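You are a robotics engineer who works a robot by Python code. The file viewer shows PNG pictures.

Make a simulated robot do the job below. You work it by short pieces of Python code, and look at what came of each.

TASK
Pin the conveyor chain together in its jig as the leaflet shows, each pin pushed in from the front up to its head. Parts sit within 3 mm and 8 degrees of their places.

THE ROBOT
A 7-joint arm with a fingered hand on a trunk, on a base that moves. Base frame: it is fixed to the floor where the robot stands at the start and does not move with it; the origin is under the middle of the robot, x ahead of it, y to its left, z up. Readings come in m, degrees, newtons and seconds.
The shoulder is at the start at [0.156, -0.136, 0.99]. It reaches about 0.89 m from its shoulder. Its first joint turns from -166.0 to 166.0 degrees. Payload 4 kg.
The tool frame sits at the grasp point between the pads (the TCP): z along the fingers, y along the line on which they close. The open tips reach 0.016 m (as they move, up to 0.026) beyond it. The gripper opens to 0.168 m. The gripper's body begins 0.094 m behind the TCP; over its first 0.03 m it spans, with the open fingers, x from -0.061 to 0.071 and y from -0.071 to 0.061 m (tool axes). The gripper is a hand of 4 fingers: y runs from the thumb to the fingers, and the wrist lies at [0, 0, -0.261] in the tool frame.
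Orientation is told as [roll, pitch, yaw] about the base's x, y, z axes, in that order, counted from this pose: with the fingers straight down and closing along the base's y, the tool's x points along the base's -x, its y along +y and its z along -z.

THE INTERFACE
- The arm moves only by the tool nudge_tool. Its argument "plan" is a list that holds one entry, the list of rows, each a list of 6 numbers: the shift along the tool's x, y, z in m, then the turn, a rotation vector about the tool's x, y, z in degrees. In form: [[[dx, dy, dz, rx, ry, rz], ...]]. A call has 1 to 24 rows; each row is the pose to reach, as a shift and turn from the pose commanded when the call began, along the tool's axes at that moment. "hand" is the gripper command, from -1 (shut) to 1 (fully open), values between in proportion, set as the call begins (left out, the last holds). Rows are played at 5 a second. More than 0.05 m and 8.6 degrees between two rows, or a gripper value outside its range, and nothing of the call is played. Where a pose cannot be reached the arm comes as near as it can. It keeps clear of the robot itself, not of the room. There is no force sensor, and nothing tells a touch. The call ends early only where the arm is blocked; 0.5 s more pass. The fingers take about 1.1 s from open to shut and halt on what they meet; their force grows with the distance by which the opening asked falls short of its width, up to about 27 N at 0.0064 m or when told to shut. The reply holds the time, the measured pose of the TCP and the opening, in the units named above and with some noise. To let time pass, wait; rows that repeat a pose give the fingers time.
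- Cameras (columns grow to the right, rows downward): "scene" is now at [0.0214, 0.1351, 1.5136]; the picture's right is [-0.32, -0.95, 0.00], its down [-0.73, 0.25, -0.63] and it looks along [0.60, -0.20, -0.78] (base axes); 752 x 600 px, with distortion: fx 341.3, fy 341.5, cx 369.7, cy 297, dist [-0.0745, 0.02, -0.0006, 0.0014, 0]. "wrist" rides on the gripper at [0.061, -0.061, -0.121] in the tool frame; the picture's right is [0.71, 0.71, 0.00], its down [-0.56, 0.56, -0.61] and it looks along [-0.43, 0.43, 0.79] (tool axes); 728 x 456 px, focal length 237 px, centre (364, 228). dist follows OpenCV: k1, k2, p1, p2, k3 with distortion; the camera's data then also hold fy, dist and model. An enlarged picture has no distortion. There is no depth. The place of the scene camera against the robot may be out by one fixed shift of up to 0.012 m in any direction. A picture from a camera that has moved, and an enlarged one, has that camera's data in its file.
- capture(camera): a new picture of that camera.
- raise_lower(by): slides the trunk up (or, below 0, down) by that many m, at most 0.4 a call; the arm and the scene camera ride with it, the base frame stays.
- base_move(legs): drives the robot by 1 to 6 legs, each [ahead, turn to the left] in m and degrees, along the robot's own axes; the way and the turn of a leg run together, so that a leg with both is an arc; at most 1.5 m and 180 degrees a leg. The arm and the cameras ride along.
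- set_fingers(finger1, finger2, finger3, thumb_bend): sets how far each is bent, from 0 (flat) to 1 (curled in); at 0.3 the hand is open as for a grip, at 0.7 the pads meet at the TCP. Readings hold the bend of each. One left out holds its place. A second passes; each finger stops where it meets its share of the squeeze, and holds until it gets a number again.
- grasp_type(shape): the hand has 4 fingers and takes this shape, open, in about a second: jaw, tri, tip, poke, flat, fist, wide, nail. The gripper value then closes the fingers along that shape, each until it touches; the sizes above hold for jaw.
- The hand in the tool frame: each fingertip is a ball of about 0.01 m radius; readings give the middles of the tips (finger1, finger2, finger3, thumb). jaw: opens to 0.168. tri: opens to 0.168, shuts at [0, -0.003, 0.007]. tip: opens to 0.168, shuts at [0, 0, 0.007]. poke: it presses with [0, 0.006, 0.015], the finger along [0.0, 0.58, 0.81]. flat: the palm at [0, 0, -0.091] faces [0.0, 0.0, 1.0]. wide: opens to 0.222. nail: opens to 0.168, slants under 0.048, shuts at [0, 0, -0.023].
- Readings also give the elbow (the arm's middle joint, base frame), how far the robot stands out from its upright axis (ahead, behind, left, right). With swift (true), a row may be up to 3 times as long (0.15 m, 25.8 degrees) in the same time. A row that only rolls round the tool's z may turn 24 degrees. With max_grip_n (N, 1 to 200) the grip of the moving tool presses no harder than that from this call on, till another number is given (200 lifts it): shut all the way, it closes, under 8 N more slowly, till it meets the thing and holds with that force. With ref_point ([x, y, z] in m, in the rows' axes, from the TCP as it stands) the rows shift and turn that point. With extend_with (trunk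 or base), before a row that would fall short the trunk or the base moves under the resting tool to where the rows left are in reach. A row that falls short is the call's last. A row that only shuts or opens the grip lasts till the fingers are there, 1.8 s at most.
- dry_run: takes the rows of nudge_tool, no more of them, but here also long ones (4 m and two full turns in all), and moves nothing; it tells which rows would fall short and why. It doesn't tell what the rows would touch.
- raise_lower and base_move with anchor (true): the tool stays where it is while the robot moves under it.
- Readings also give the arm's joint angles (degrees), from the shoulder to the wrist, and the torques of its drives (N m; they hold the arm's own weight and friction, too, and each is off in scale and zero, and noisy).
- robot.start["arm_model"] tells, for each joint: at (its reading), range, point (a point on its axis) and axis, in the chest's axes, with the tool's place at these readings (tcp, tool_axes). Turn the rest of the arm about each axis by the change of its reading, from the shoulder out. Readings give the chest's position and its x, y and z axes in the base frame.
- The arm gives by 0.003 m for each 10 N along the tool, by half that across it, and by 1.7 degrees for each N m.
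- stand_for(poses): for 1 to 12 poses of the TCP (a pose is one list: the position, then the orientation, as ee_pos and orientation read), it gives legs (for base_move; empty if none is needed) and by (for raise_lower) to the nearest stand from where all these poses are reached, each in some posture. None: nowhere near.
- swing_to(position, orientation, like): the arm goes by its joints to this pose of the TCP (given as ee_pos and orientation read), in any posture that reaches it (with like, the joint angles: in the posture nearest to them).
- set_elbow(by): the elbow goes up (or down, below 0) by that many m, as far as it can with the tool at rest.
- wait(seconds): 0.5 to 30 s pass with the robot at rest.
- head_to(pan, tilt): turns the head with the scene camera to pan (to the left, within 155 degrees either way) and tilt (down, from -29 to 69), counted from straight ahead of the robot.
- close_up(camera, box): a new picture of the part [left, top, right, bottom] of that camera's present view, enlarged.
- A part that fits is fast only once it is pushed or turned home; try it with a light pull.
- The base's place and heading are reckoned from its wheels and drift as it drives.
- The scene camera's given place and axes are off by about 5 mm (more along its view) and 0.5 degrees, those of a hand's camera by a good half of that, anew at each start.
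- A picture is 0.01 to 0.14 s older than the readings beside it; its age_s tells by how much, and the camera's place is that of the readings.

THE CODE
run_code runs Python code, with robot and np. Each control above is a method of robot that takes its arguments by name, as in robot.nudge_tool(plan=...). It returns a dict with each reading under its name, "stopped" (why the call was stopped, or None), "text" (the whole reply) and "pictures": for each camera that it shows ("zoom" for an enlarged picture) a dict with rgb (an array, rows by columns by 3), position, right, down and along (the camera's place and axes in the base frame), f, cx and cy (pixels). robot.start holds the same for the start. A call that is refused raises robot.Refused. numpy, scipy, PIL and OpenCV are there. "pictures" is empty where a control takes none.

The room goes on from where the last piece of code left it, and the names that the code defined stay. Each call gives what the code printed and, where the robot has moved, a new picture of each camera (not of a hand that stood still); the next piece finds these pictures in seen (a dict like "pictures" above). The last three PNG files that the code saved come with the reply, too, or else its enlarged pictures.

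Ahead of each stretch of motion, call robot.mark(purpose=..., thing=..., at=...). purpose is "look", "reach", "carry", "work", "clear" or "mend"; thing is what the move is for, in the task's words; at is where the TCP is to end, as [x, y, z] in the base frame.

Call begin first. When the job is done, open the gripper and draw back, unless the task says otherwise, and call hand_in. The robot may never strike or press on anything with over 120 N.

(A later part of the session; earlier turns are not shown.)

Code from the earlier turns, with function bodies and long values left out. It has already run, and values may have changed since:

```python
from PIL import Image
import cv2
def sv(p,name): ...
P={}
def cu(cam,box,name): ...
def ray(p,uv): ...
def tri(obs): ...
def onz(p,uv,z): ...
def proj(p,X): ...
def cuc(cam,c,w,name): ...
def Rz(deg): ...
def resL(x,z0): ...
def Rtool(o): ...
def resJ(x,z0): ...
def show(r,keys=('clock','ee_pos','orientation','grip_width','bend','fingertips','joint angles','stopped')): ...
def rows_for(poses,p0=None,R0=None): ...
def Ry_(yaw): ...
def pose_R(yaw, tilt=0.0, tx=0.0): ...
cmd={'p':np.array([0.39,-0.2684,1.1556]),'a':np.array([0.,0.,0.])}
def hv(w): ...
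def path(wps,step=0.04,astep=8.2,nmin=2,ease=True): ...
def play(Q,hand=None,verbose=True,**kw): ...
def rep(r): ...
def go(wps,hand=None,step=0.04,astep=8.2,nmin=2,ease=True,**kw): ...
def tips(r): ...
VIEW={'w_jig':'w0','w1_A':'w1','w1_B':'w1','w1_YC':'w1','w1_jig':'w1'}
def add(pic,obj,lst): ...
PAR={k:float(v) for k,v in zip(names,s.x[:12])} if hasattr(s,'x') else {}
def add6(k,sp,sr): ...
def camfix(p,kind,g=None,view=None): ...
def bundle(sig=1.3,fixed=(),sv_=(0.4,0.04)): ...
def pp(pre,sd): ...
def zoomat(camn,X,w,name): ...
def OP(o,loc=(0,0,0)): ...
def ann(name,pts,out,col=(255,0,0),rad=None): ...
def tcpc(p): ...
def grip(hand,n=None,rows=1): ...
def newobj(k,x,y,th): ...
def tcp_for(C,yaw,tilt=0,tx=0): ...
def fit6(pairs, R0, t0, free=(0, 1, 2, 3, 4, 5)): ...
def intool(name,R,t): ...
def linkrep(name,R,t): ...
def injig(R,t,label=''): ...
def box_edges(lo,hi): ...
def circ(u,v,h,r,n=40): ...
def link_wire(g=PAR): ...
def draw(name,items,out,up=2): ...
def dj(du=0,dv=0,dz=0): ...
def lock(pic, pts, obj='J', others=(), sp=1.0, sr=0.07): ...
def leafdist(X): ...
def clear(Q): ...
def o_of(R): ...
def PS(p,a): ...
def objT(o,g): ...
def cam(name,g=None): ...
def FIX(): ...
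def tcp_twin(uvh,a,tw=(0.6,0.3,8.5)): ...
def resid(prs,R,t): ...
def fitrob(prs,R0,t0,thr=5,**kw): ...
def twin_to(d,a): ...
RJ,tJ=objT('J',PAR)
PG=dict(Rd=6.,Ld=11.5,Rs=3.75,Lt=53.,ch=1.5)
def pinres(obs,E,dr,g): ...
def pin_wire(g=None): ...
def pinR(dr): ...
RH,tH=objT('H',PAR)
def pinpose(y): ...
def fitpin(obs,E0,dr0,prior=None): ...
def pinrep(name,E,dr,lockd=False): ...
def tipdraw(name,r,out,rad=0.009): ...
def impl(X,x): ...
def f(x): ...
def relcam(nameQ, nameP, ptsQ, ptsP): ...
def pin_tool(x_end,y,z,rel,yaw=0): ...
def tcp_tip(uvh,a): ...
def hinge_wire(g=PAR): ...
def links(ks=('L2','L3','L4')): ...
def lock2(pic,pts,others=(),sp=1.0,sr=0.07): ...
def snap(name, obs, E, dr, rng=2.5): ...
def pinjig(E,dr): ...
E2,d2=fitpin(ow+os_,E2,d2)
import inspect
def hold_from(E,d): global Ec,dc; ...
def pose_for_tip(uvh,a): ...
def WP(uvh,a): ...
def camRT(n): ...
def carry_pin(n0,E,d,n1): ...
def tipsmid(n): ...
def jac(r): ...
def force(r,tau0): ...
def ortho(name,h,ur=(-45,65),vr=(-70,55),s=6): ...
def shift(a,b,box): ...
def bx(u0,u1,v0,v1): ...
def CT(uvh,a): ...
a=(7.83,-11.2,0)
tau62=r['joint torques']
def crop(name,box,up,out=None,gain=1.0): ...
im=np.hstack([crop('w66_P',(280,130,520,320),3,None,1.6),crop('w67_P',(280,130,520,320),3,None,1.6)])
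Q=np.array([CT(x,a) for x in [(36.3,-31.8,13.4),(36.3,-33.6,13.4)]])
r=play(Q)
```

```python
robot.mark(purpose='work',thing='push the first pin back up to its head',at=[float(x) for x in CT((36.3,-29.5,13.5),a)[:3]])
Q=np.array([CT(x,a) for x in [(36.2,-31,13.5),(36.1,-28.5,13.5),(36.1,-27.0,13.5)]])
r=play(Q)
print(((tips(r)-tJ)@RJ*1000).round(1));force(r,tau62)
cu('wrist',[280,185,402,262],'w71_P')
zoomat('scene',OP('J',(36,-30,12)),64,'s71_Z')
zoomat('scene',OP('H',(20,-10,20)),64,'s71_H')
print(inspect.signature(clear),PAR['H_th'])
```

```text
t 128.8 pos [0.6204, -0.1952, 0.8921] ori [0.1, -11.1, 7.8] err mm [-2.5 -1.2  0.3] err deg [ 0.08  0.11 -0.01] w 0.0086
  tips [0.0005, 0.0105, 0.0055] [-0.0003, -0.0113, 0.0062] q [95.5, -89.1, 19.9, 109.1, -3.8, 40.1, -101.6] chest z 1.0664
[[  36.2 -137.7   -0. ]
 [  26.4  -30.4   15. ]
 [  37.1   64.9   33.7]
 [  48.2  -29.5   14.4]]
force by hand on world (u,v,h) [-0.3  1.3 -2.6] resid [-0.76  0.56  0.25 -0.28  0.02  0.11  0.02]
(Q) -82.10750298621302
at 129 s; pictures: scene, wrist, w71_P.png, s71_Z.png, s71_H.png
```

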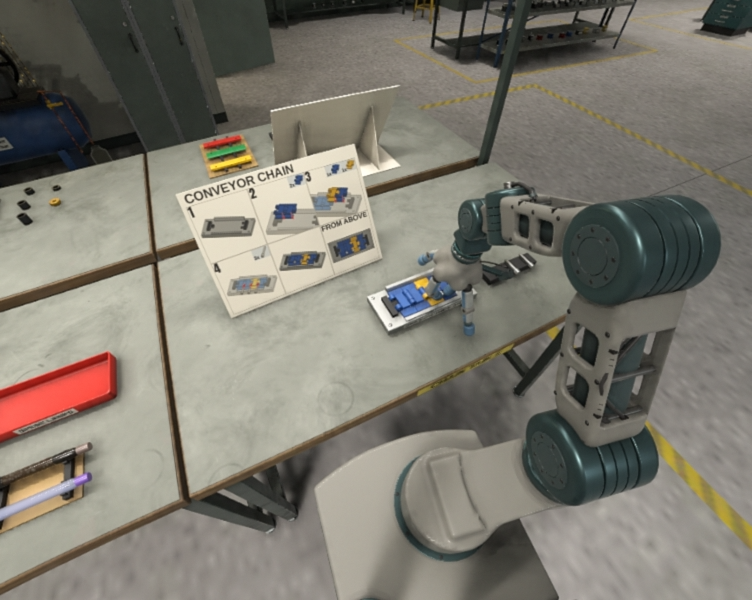

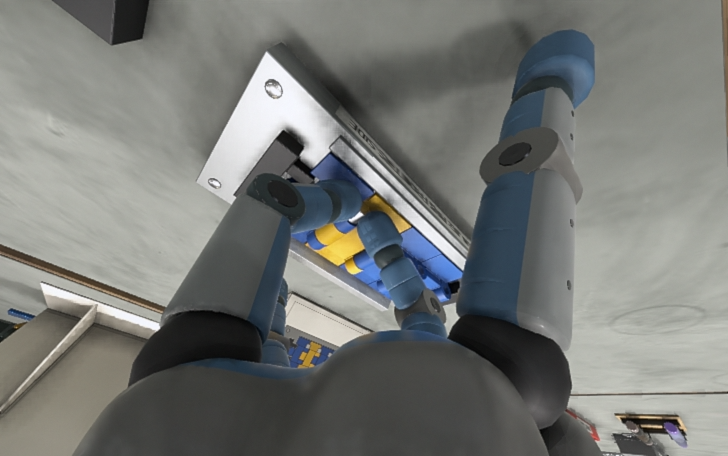

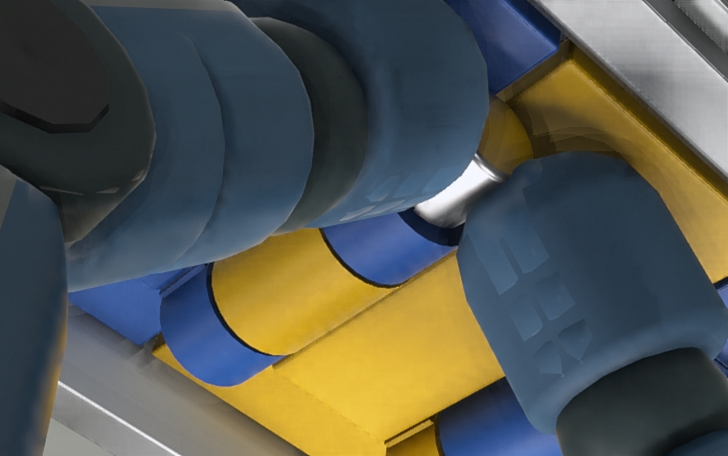

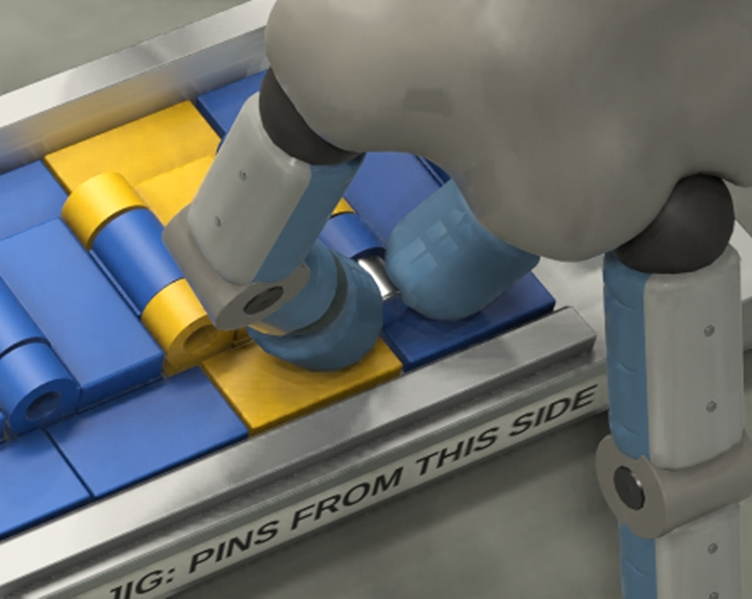

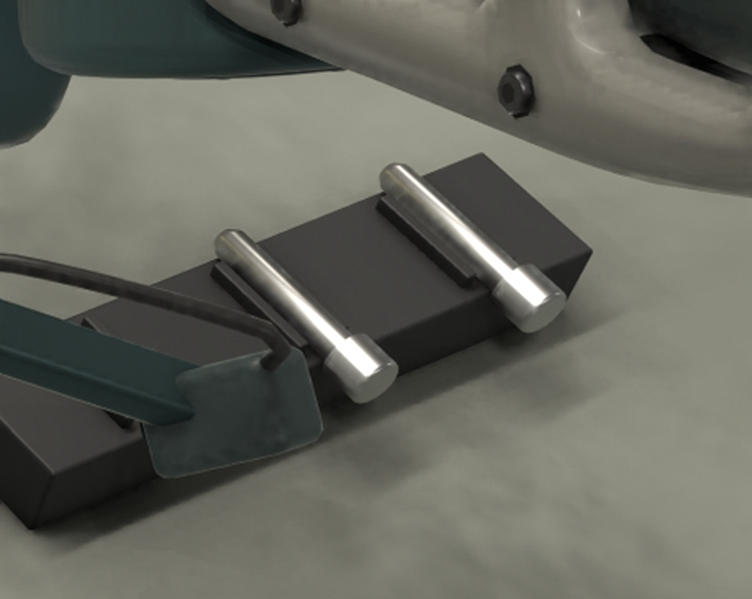

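```python
def CH(uvh,a): return np.r_[OP('H',uvh)-pose_R(*a)@[0,0,0.0066],a]
aH=(PAR['H_th']+90,-8,0)
print(OP('H',(0,0,0)),OP('J',(0,0,0)))
robot.mark(purpose='clear',thing='first pin',at=[float(x) for x in CT((37,-32,30),a)[:3]])
Q=np.array([CT(x,a) for x in [(36.2,-29.3,14.2),(36.4,-30,17.5)]])
W=lambda q:(q[:3],tuple(q[3:]))
hov=CH((-0.3,-28,33),aH)
sav=dict(cmd)
cmd['p']=Q[-1,:3].copy()
Q2=path([W(CT((42,-31,36),a)),W(CT((90,-31,52),(7.83,-10.5,0))),W(CH((-40,-28,64),(aH[0],-8.3,0))),W(CH((-4,-28,47),aH)),W(hov)],step=0.04)
cmd.update(sav)
print((Q2[:,:3]*1000).round(1),clear(Q2))
r=play(Q,hand=hv(0.023))
robot.mark(purpose='reach',thing='second pin',at=[float(x) for x in CH((-0.3,-27.2,22.8),aH)[:3]])
r=play(Q2)
cu('wrist',[290,160,430,270],'w72_P')
zoomat('scene',OP('J',(20,-10,12)),80,'s72_J')
zoomat('scene',OP('H',(0,-20,20)),64,'s72_H')
```

```text
[ 0.6626 -0.4149  0.852 ] [ 0.646  -0.1544  0.8716]
[[ 619.8 -201.6  915.6]
 [ 625.4 -237.   929.4]
 [ 627.  -275.7  929.9]
 [ 627.4 -314.5  928.4]
 [ 627.8 -353.2  925.4]
 [ 629.6 -391.5  919.7]
 [ 633.5 -415.3  904.7]
 [ 633.9 -418.5  891.5]] 0.142
t 129.6 pos [0.6197, -0.194, 0.8946] ori [0.2, -11.4, 7.9] err mm [-0.3  0.7 -1.2] err deg [ 0.22 -0.17  0.11] w 0.0194
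  tips [-0.0001, 0.0177, 0.0054] [-0.0002, -0.0174, 0.0055] q [95.7, -89.3, 19.3, 109.5, -3.8, 40.2, -101.6] chest z 1.0664
t 131.6 pos [0.6341, -0.421, 0.891] ori [-0.1, -8.1, 7.8] err mm [ 0.2 -2.5 -0.5] err deg [-0.08 -0.11 -0.11] w 0.021
  tips [0.0004, 0.0209, 0.0068] [0.0003, -0.0213, 0.0071] q [93.3, -57.9, 39.7, 77.7, -9.9, 56.2, -124.8] chest z 1.0706
at 132 s; pictures: scene, wrist, w72_P.png, s72_J.png, s72_H.png
```

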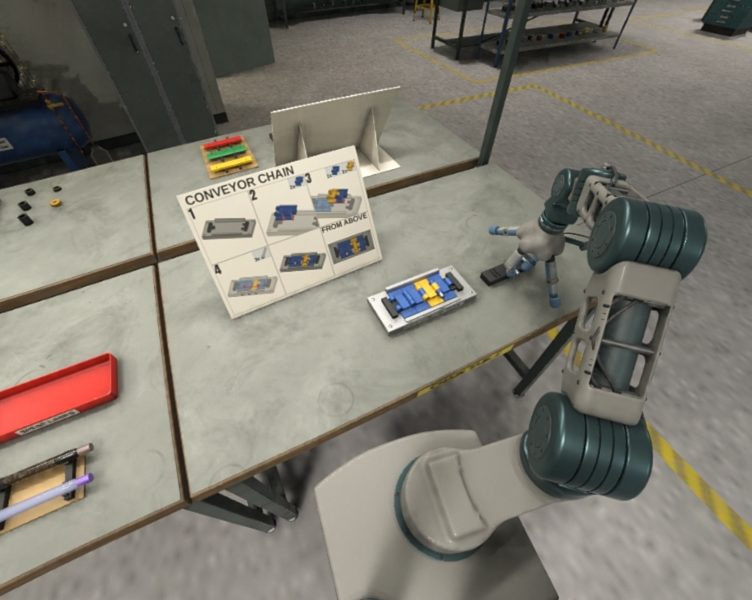

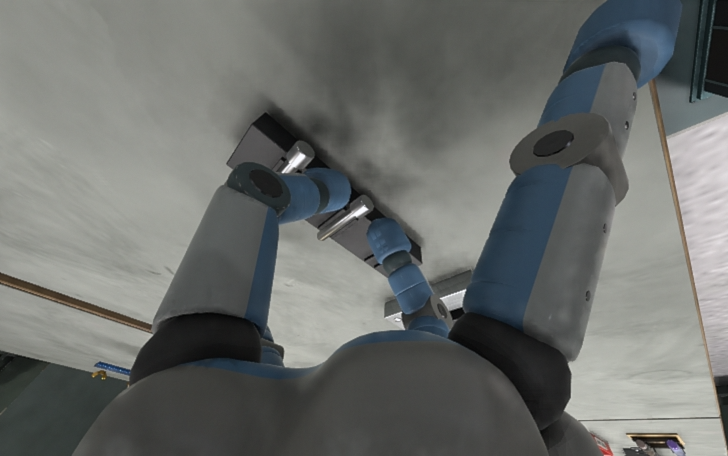

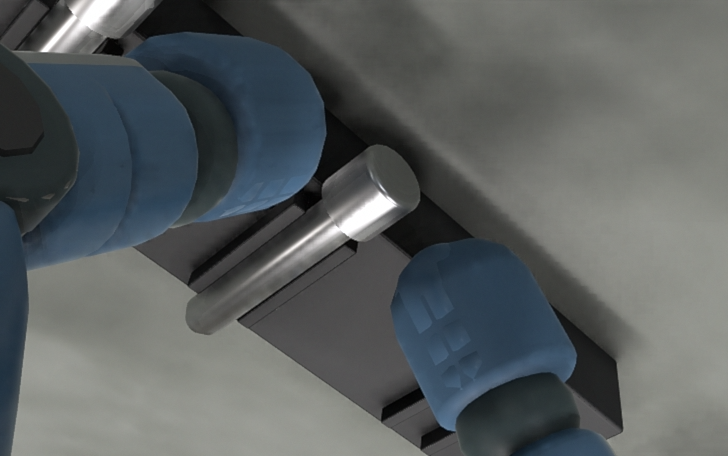

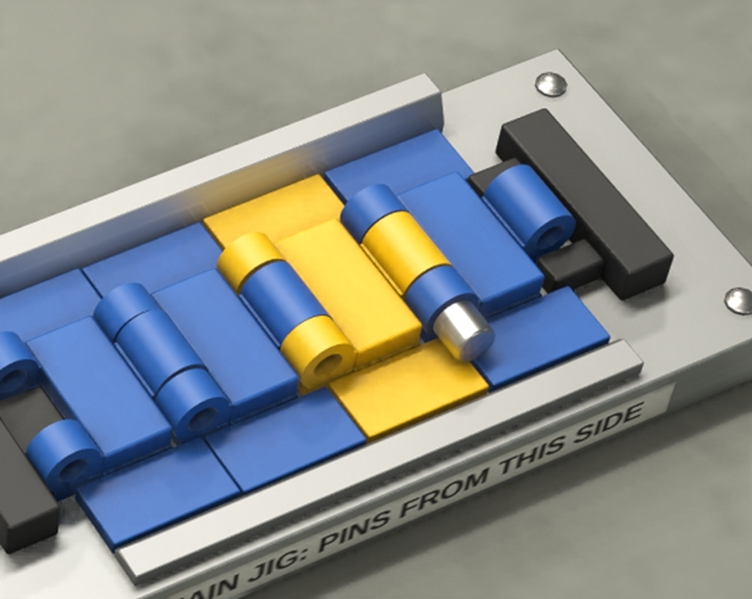

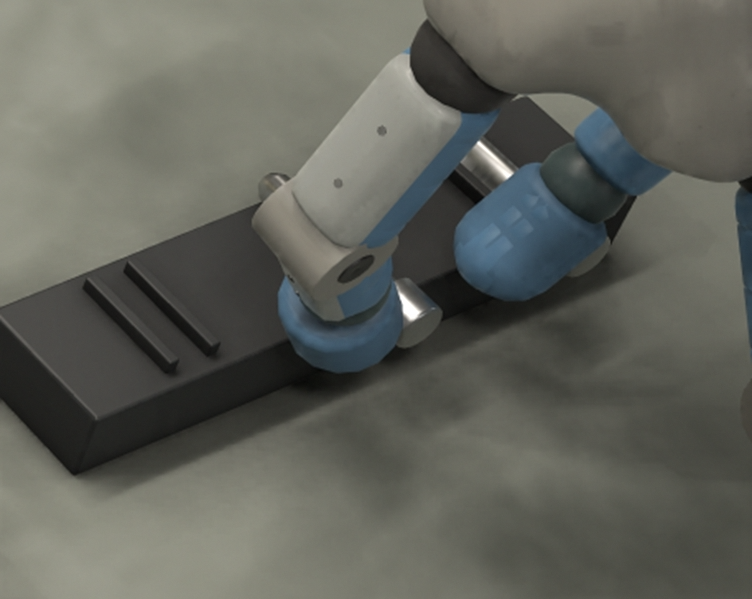

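```python
cu('wrist',[210,100,345,185],'w72_Q')
print({k:round(float(v),2) for k,v in PAR.items() if not k.startswith('v_')})
for k in ('w46_P','w47_P','w48_P','w49_P','w50_P'):
    v=VIEW.get(k);print(k,v,[round(PAR.get(f'{v}_{i}',0),2) for i in range(6)])
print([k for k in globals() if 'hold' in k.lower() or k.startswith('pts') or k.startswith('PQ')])
```

```text
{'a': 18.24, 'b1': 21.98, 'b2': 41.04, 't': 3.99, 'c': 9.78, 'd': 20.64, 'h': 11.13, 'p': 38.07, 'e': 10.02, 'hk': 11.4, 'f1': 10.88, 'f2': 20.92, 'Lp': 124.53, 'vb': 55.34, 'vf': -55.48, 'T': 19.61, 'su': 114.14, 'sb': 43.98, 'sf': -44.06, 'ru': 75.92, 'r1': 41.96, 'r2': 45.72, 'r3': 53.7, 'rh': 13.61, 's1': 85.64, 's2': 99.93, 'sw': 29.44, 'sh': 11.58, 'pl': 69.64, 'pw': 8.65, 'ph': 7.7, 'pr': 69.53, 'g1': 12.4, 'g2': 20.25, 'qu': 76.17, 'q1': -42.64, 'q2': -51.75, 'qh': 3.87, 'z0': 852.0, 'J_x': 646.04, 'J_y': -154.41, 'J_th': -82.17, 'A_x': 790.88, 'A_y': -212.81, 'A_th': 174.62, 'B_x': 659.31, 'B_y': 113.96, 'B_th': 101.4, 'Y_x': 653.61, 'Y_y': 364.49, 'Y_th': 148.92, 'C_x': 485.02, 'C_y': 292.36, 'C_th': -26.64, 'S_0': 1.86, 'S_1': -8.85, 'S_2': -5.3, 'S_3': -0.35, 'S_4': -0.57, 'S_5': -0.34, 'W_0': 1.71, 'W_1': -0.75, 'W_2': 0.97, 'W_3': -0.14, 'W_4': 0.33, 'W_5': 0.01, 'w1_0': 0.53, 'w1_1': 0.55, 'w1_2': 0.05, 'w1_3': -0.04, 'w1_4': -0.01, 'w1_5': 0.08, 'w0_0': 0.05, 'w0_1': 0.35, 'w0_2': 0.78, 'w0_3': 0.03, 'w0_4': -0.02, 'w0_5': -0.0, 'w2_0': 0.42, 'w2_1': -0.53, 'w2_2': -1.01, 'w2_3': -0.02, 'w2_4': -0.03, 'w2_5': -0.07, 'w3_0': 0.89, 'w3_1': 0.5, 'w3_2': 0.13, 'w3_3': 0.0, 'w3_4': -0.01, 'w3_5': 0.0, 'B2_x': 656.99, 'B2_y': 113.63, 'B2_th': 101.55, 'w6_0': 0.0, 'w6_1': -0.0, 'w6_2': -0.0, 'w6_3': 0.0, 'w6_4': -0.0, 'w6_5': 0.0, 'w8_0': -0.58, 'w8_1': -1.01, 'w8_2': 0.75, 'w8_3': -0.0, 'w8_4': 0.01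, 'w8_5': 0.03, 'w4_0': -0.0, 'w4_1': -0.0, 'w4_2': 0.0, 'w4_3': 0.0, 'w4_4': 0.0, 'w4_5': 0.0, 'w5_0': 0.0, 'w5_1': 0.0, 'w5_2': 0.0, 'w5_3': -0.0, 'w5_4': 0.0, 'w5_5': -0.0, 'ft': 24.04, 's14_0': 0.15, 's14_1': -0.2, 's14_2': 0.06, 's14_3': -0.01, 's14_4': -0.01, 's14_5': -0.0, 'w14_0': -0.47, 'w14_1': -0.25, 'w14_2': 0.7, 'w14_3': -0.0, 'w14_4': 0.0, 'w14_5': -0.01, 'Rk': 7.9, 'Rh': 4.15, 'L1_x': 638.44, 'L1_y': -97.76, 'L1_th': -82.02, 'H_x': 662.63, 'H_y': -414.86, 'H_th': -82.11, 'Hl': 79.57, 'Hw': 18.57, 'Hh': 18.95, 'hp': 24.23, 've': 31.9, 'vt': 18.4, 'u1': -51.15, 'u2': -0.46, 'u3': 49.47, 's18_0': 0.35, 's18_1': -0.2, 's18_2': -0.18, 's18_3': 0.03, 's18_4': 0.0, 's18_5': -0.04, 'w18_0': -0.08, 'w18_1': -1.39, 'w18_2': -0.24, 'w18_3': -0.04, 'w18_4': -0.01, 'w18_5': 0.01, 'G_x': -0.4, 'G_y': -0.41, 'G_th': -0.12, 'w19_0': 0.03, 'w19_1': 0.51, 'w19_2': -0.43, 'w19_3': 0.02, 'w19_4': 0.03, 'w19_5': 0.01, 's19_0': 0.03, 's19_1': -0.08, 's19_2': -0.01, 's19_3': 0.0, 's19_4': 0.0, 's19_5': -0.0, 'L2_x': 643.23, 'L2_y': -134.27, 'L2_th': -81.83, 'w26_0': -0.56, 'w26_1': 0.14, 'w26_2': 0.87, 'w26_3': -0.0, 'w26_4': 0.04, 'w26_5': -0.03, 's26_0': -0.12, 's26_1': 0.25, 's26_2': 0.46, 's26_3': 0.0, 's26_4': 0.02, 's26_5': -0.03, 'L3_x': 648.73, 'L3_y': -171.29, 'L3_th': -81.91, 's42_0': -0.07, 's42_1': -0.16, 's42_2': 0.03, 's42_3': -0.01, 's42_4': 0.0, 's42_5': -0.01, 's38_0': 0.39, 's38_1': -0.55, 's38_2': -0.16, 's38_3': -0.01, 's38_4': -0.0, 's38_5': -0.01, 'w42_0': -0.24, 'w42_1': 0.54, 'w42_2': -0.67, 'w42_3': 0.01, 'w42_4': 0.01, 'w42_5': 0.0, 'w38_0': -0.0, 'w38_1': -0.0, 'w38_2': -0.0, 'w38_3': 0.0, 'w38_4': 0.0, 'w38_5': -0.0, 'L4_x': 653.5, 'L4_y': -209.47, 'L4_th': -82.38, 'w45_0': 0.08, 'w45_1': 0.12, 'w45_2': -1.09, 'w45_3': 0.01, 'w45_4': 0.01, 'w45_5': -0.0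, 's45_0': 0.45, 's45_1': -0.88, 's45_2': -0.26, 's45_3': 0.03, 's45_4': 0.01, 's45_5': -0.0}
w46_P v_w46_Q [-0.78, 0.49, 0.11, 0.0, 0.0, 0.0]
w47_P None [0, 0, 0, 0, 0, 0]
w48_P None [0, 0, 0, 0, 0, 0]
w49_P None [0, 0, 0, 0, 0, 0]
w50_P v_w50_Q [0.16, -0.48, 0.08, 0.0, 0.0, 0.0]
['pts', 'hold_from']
at 132 s; pictures: w72_Q.png
```

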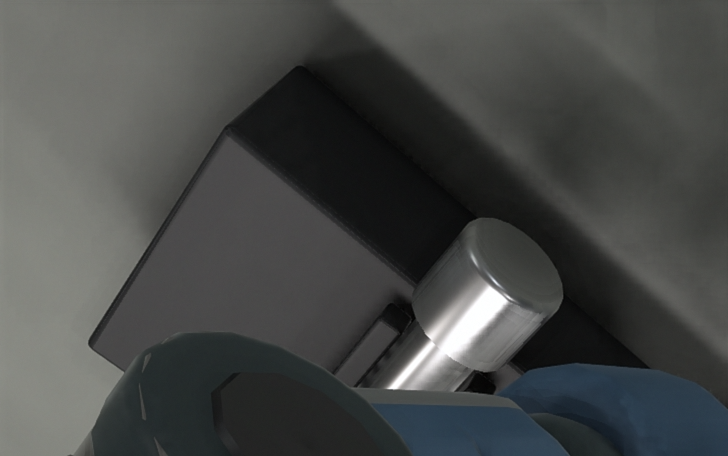

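```python
relcam('w72_Q','w72_P',[((301,64),'Hl,-Hw,0'),((225,127),'Hl,-Hw,Hh'),((87,345),'Hl,Hw,Hh')],[((617,360),'-Hl,-Hw,0'),((624,430),'-Hl,-Hw,Hh')])
print('cmd tips mid',(RH.T@(cmd['p']+cmd['R']@[0,0,0.0066]-tH)*1000).round(2))
def pinhold(E,dr):
    e=RH.T@(E-tH)*1000;d=RH.T@dr;print('  in holder: end',e.round(2),'tip',(e+d*PG['Lt']).round(2))
R_,E0=pinpose(np.array([-0.3,-31.7,22.9,0,0]));d0=R_[:,1]
cw=cam('w72_P')
obs=[(cw,'end',[(380,145),(405,160),(419,185),(417,205)]),(cw,'head',[(345,167),(390,224)]),(cw,'sh',[(323,195),(335,224),(360,241)]),(cw,'shaft',[(300,219),(215,281),(325,258),(245,314)]),(cw,'tip',[(186,313),(195,330)])]
obs=snap('w72_P',obs[:4],E0,d0)
E6,d6=fitpin(obs,E0,d0,prior=[1.5,1.5,0.15,1,0.3]);pinhold(E6,d6)
R3,E30=pinpose(np.array([50.2,-31.7,22.9,0,0]))
draw('w72_P',[(pin_wire(),pinR(d6),E6,(255,0,0))],'o1.png')
draw('w72_Q',[(pin_wire(),R3,E30,(255,0,0))],'o2.png')
```

```text
w72_P rms 1.05 tcp in holder [  1.21 -28.42  38.62] tips mid [  1.23 -27.49  32.08]
cmd tips mid [ -0.3 -28.   33. ]
  pin rms 0.57 sd [0.14 0.14 0.15 0.28 0.3 ]
  in holder: end [ -0.15 -31.41  22.95] tip [ 0.14 21.8  22.91]
at 132 s; pictures: o1.png, o2.png
```

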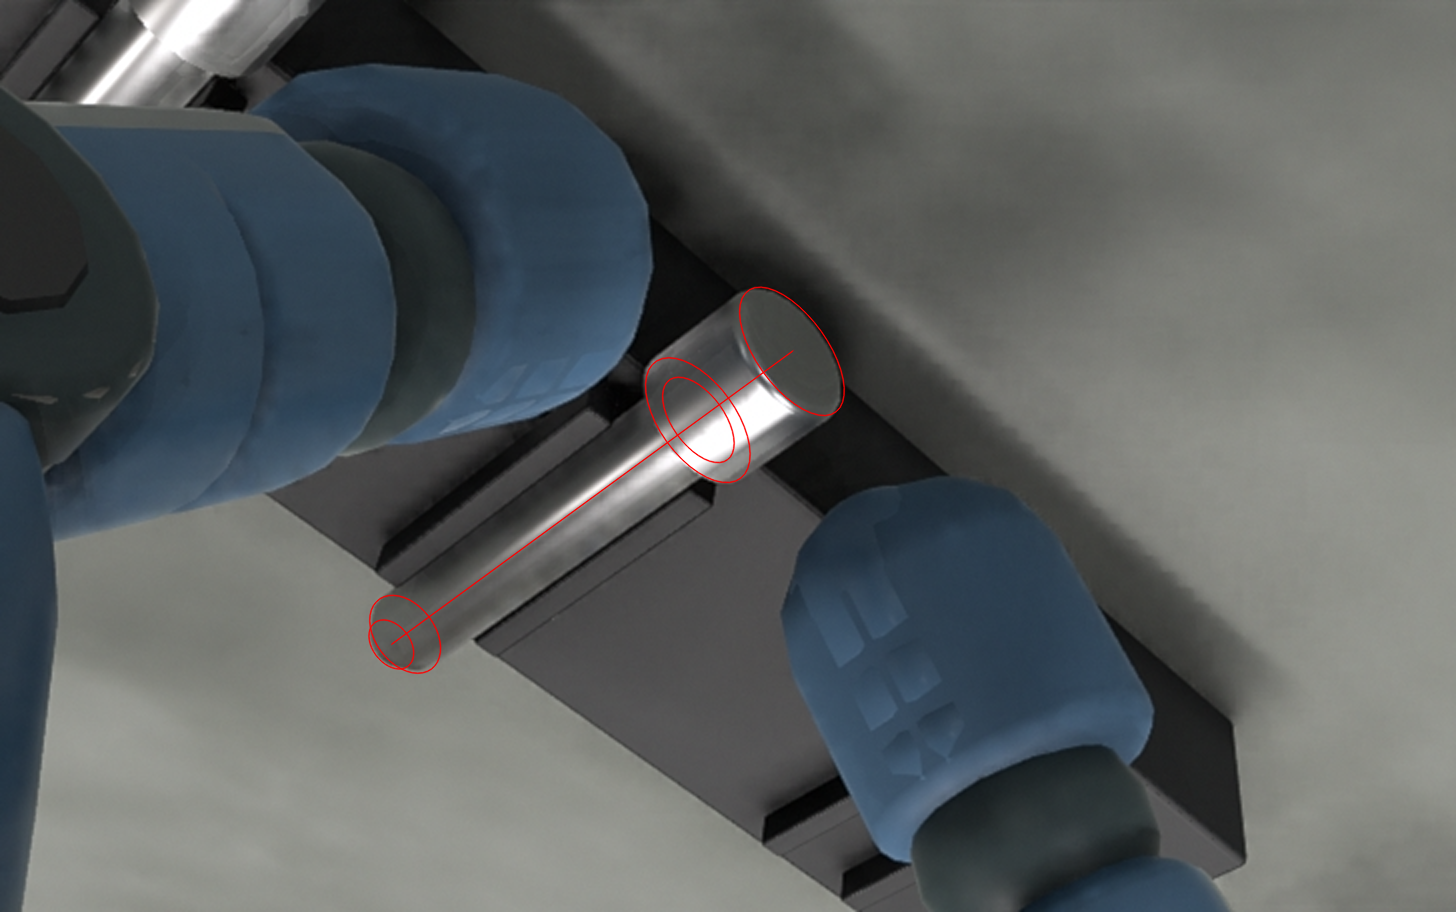

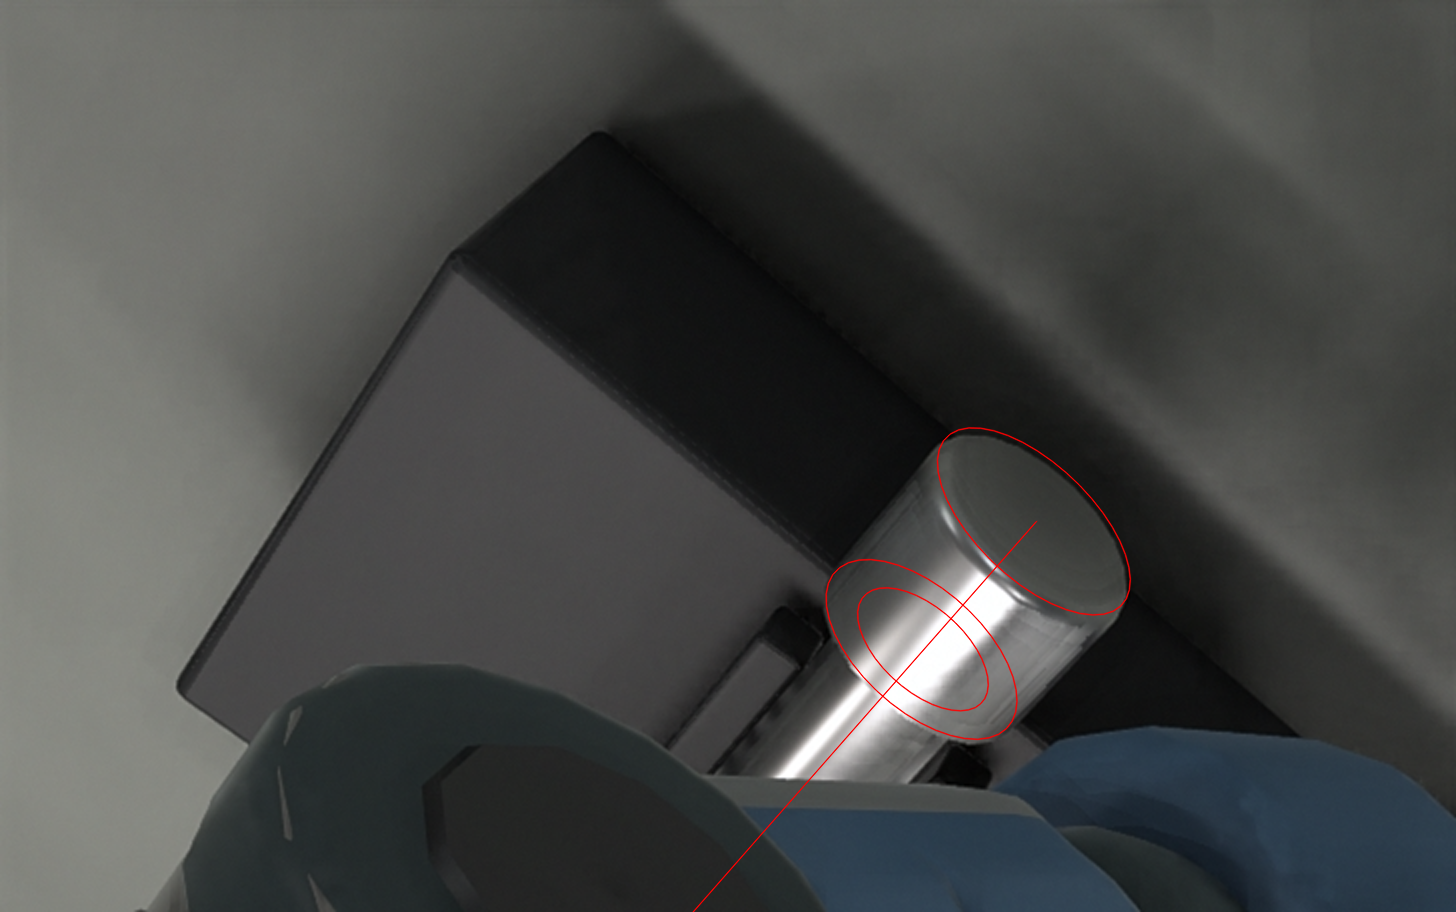

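```python
def dh(du,dv,dz): return RH@np.array([du,dv,dz])/1000
p0=cmd['p'].copy()
Q=np.array([np.r_[p0+dh(*d),aH] for d in [(-0.8,0,-4.5),(-1.1,0.2,-8.2),(-1.1,0.3,-9.4)]])
r=play(Q)
print(r['joint torques'])
cu('wrist',[290,160,430,270],'w73_P')
cu('wrist',[210,100,345,185],'w73_Q')
```

```text
t 132.6 pos [0.6348, -0.4179, 0.8844] ori [-0.1, -8.1, 7.8] err mm [ 0.7 -0.5  2.3] err deg [-0.08 -0.11 -0.11] w 0.0212
  tips [0.0004, 0.0209, 0.0068] [0.0003, -0.0213, 0.0071] q [93.5, -58.6, 40.2, 78.7, -9.4, 54.6, -124.9] chest z 1.0706
[0.33, -0.1, -16.94, -5.62, -0.1, -0.35, -0.04]
at 133 s; pictures: scene, wrist, w73_P.png, w73_Q.png
```

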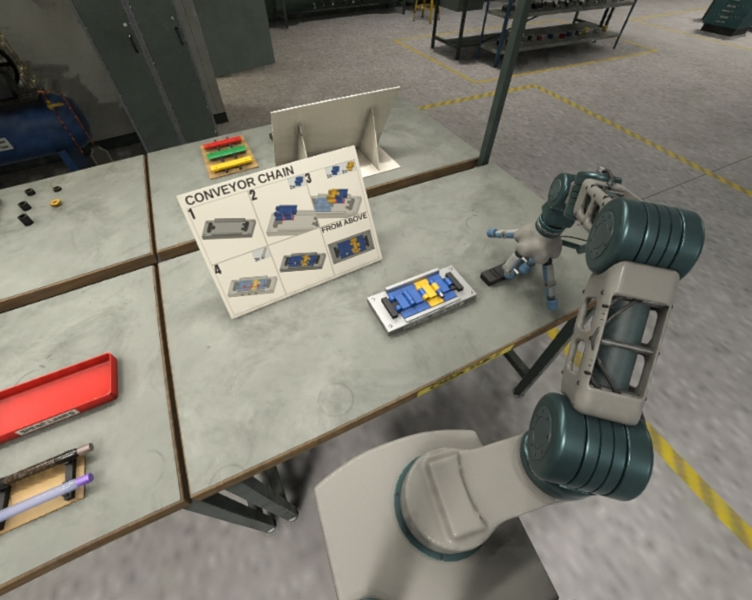

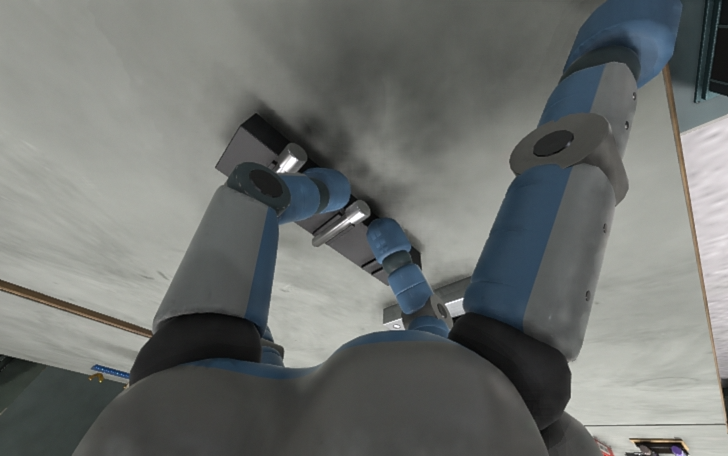

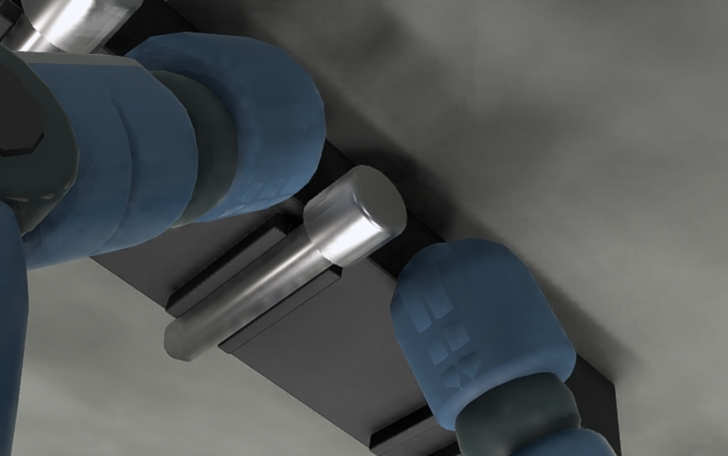

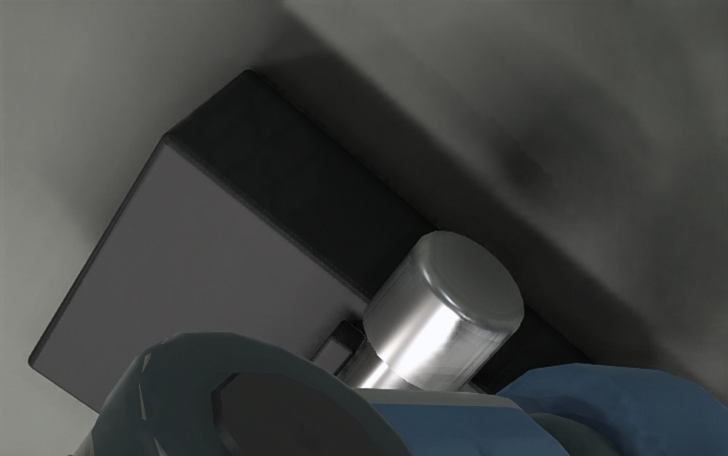

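```python
relcam('w73_Q','w73_P',[((249,67),'Hl,-Hw,0'),((163,135),'Hl,-Hw,Hh'),((26,363),'Hl,Hw,Hh')],[((615,385),'-Hl,-Hw,0')])
print('cmd tips mid',(RH.T@(cmd['p']+cmd['R']@[0,0,0.0066]-tH)*1000).round(2))
draw('w73_P',[(pin_wire(),pinR(d6),E6,(255,0,0))],'o1.png')
Image.fromarray(P['w50_P']['rgb']).save('o2.png')
```

```text
w73_P rms 1.04 tcp in holder [ -1.56 -27.78  29.55] tips mid [ -1.53 -26.84  23.01]
cmd tips mid [ -1.4 -27.7  23.6]
at 133 s; pictures: o1.png, o2.png
```

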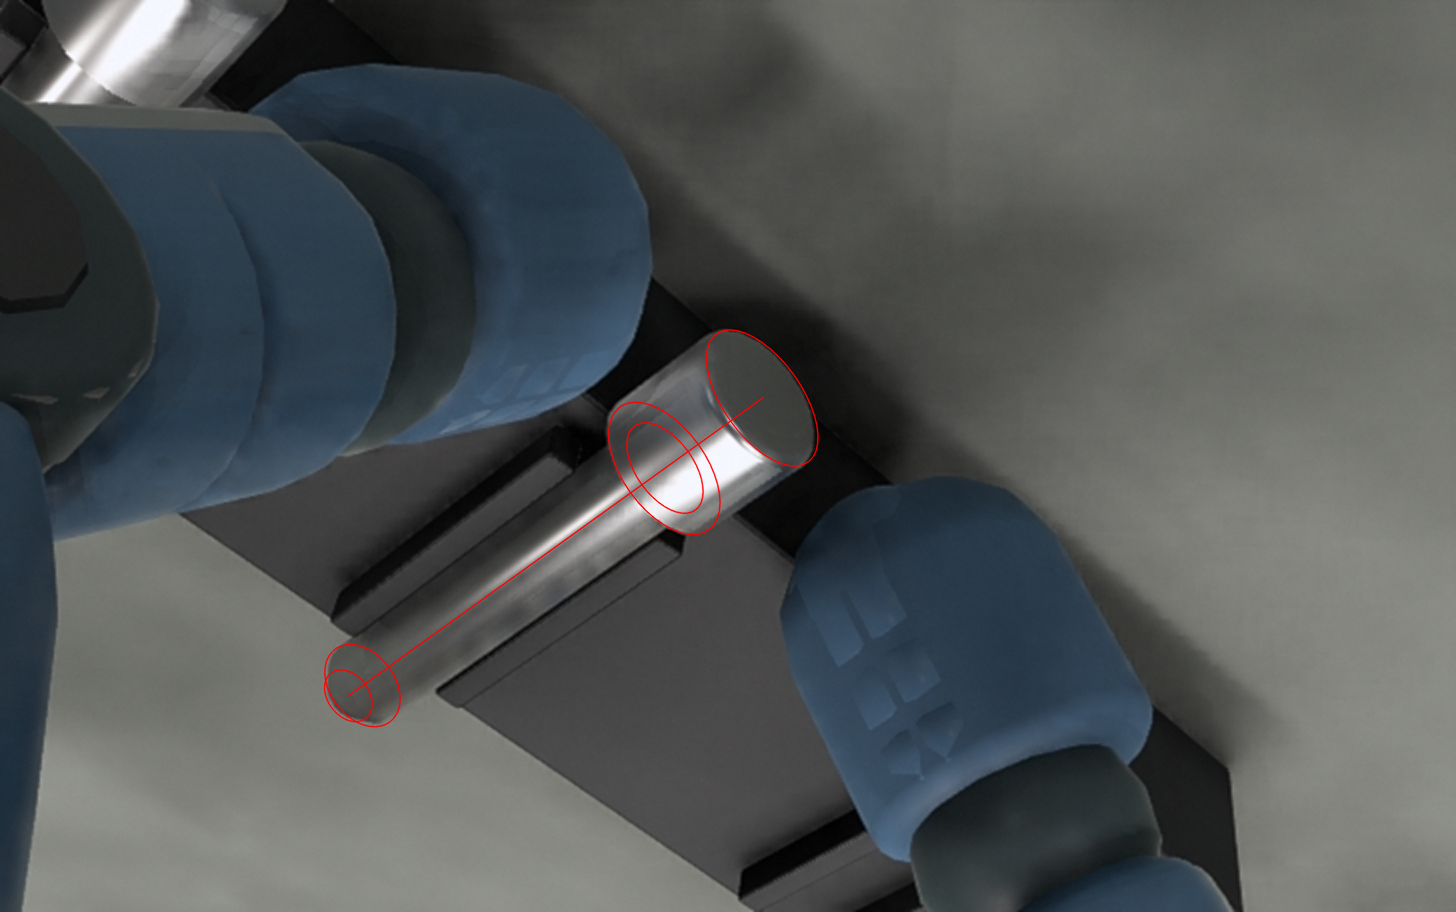

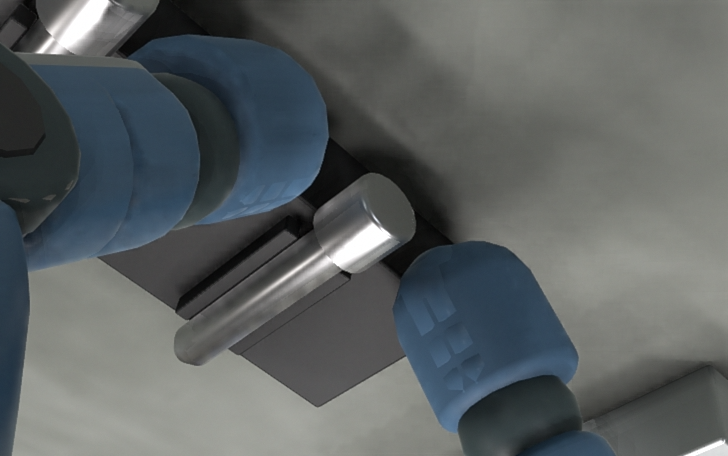

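```python
p1=cmd['p']+dh(1.0,-0.4,-0.4)
r=play(np.array([np.r_[p1,aH]]))
r=grip(-1,8,rows=3)
cu('wrist',[290,160,430,270],'w74_P')
cu('wrist',[210,100,345,185],'w74_Q')
```

```text
t 133.2 pos [0.6346, -0.4191, 0.8814] ori [-0.1, -8.1, 7.8] err mm [ 0.8 -0.7 -0.3] err deg [-0.08 -0.11 -0.11] w 0.0212
  tips [0.0004, 0.0209, 0.0068] [0.0003, -0.0213, 0.0071] q [93.4, -58.3, 40.4, 78.6, -9.4, 54.6, -125.0] chest z 1.0706
t 134.3 pos [0.6347, -0.419, 0.8811] ori [-0.2, -8.1, 7.8] err mm [ 0.9 -0.6 -0.6] err deg [-0.18 -0.13 -0.12] w 0.0091
  tips [0.0001, 0.0144, 0.0072] [-0.0001, -0.0133, 0.0067] q [93.4, -58.4, 40.4, 78.6, -9.4, 54.6, -125.0] chest z 1.0706
  torques [-0.23, 0.08, -16.57, -5.95, -0.15, -0.36, -0.05] bend [0.09, 0.68, 0.09, 0.68]
at 134 s; pictures: scene, wrist, w74_P.png, w74_Q.png
```

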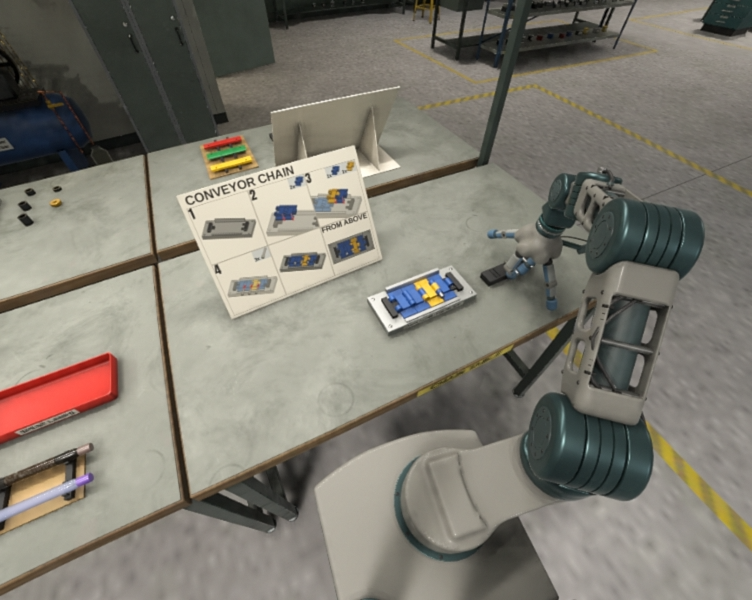

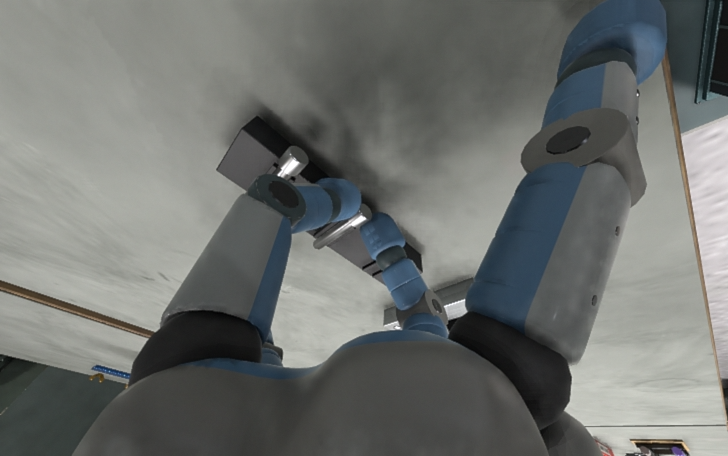

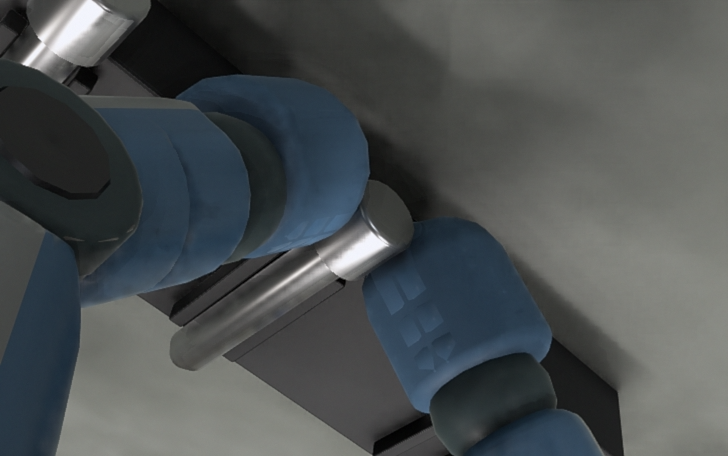

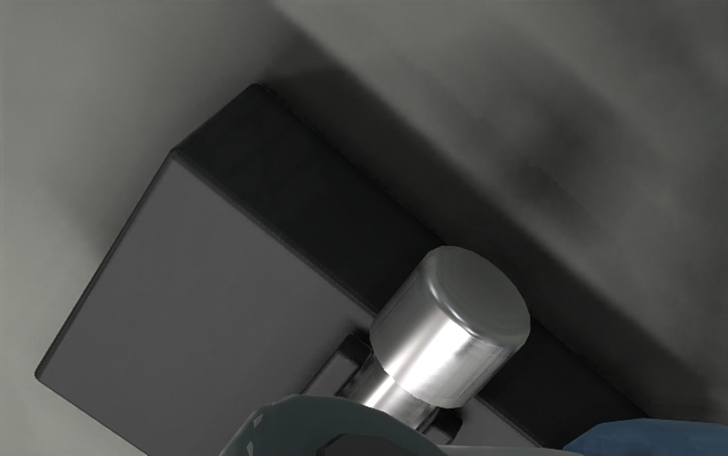

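```python
robot.mark(purpose='carry',thing='second pin to the middle hinge',at=[float(x) for x in CT((-1.8,-78,12),(7.83,-11.8,0))[:3]])
p0=cmd['p'].copy()
Q=np.array([np.r_[p0+dh(*d),aH] for d in [(0,0,0.3),(0,0,2.5),(0,-0.3,8),(0,-1,16)]])
r=play(Q)
print(r['bend'])
cu('wrist',[280,185,402,262],'w75_P')
zoomat('scene',OP('H',(0,-20,30)),64,'s75_H')
```

```text
t 135.7 pos [0.6329, -0.418, 0.8973] ori [-0.2, -8.2, 7.8] err mm [ 0.1  0.6 -0.4] err deg [-0.17 -0.23 -0.12] w 0.0093
  tips [0.0, 0.0134, 0.0053] [-0.0001, -0.0133, 0.0067] q [93.2, -58.0, 38.4, 78.5, -9.9, 56.6, -124.5] chest z 1.0706
[0.17, 0.68, 0.18, 0.68]
at 136 s; pictures: scene, wrist, w75_P.png, s75_H.png
```

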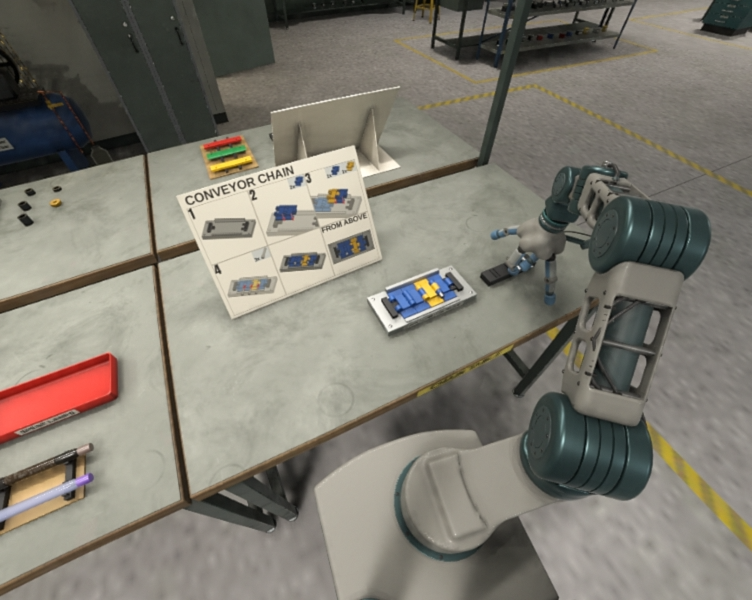

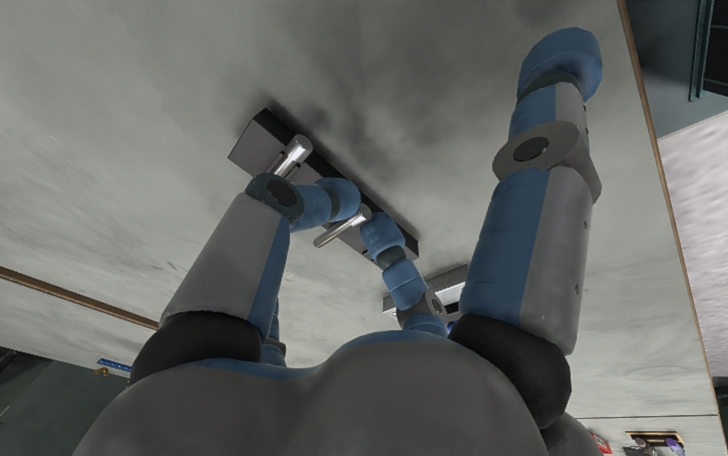

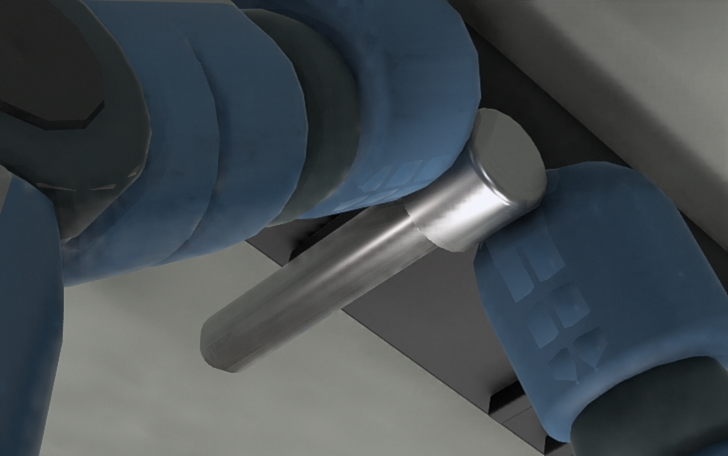

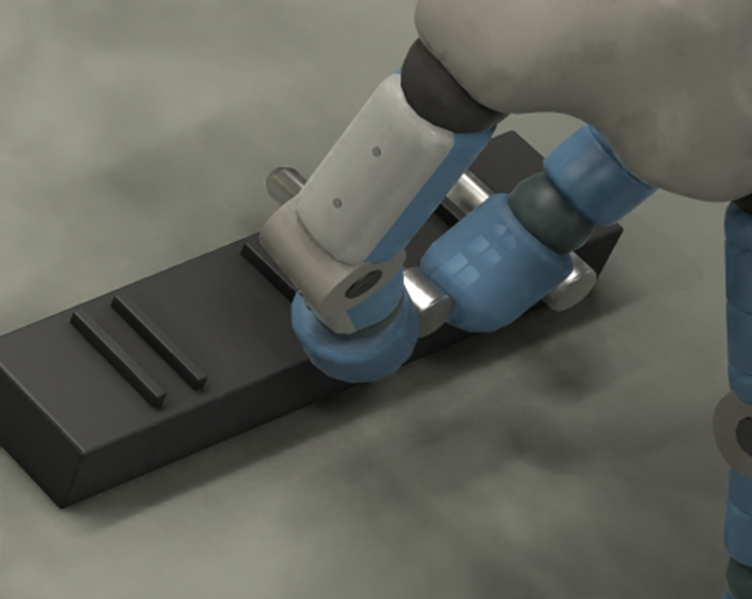

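```python
Eg,dg=carry_pin('w53_P',E2,d2,'w75_P')
cw=cam('w75_P')
obs=[(cw,'end',[(492,108),(520,122),(541,154),(546,180),(541,203)]),(cw,'head',[(505,229)]),(cw,'sh',[(405,205),(425,238),(455,252)]),(cw,'shaft',[(370,208),(300,256),(225,308),(415,262),(340,311),(255,363)]),(cw,'tip',[(201,340),(209,361)])]
obs=snap('w75_P',obs[:4],Eg,dg)+obs[4:]
E7,d7=fitpin(obs,Eg,dg,prior=[0.5,2,1.5,0.7,3]);pinrep('w75_P',E7,d7);pinrep('w53_P',E2,d2,True)
draw('w75_P',[(pin_wire(),pinR(d7),E7,(255,0,0))],'o1.png')
lock2('s72_J',[((551,85),'J','su,sb,0.8')]) if False else None
draw('s72_J',links(('L1','L2','L3','L4')),'o2.png')
```

```text
pin rms 0.72 sd [0.26 0.33 0.43 0.19 0.26]
  grip point in tool [-0.28  0.03  4.63] dir: yaw 0.1 pitch down rel tool 11.9 world pitch down 3.8
  grip point in tool [-2.07 -0.1   5.77] dir: yaw 0.2 pitch down rel tool 11.8 world pitch down 0.9
at 136 s; pictures: o1.png, o2.png
```

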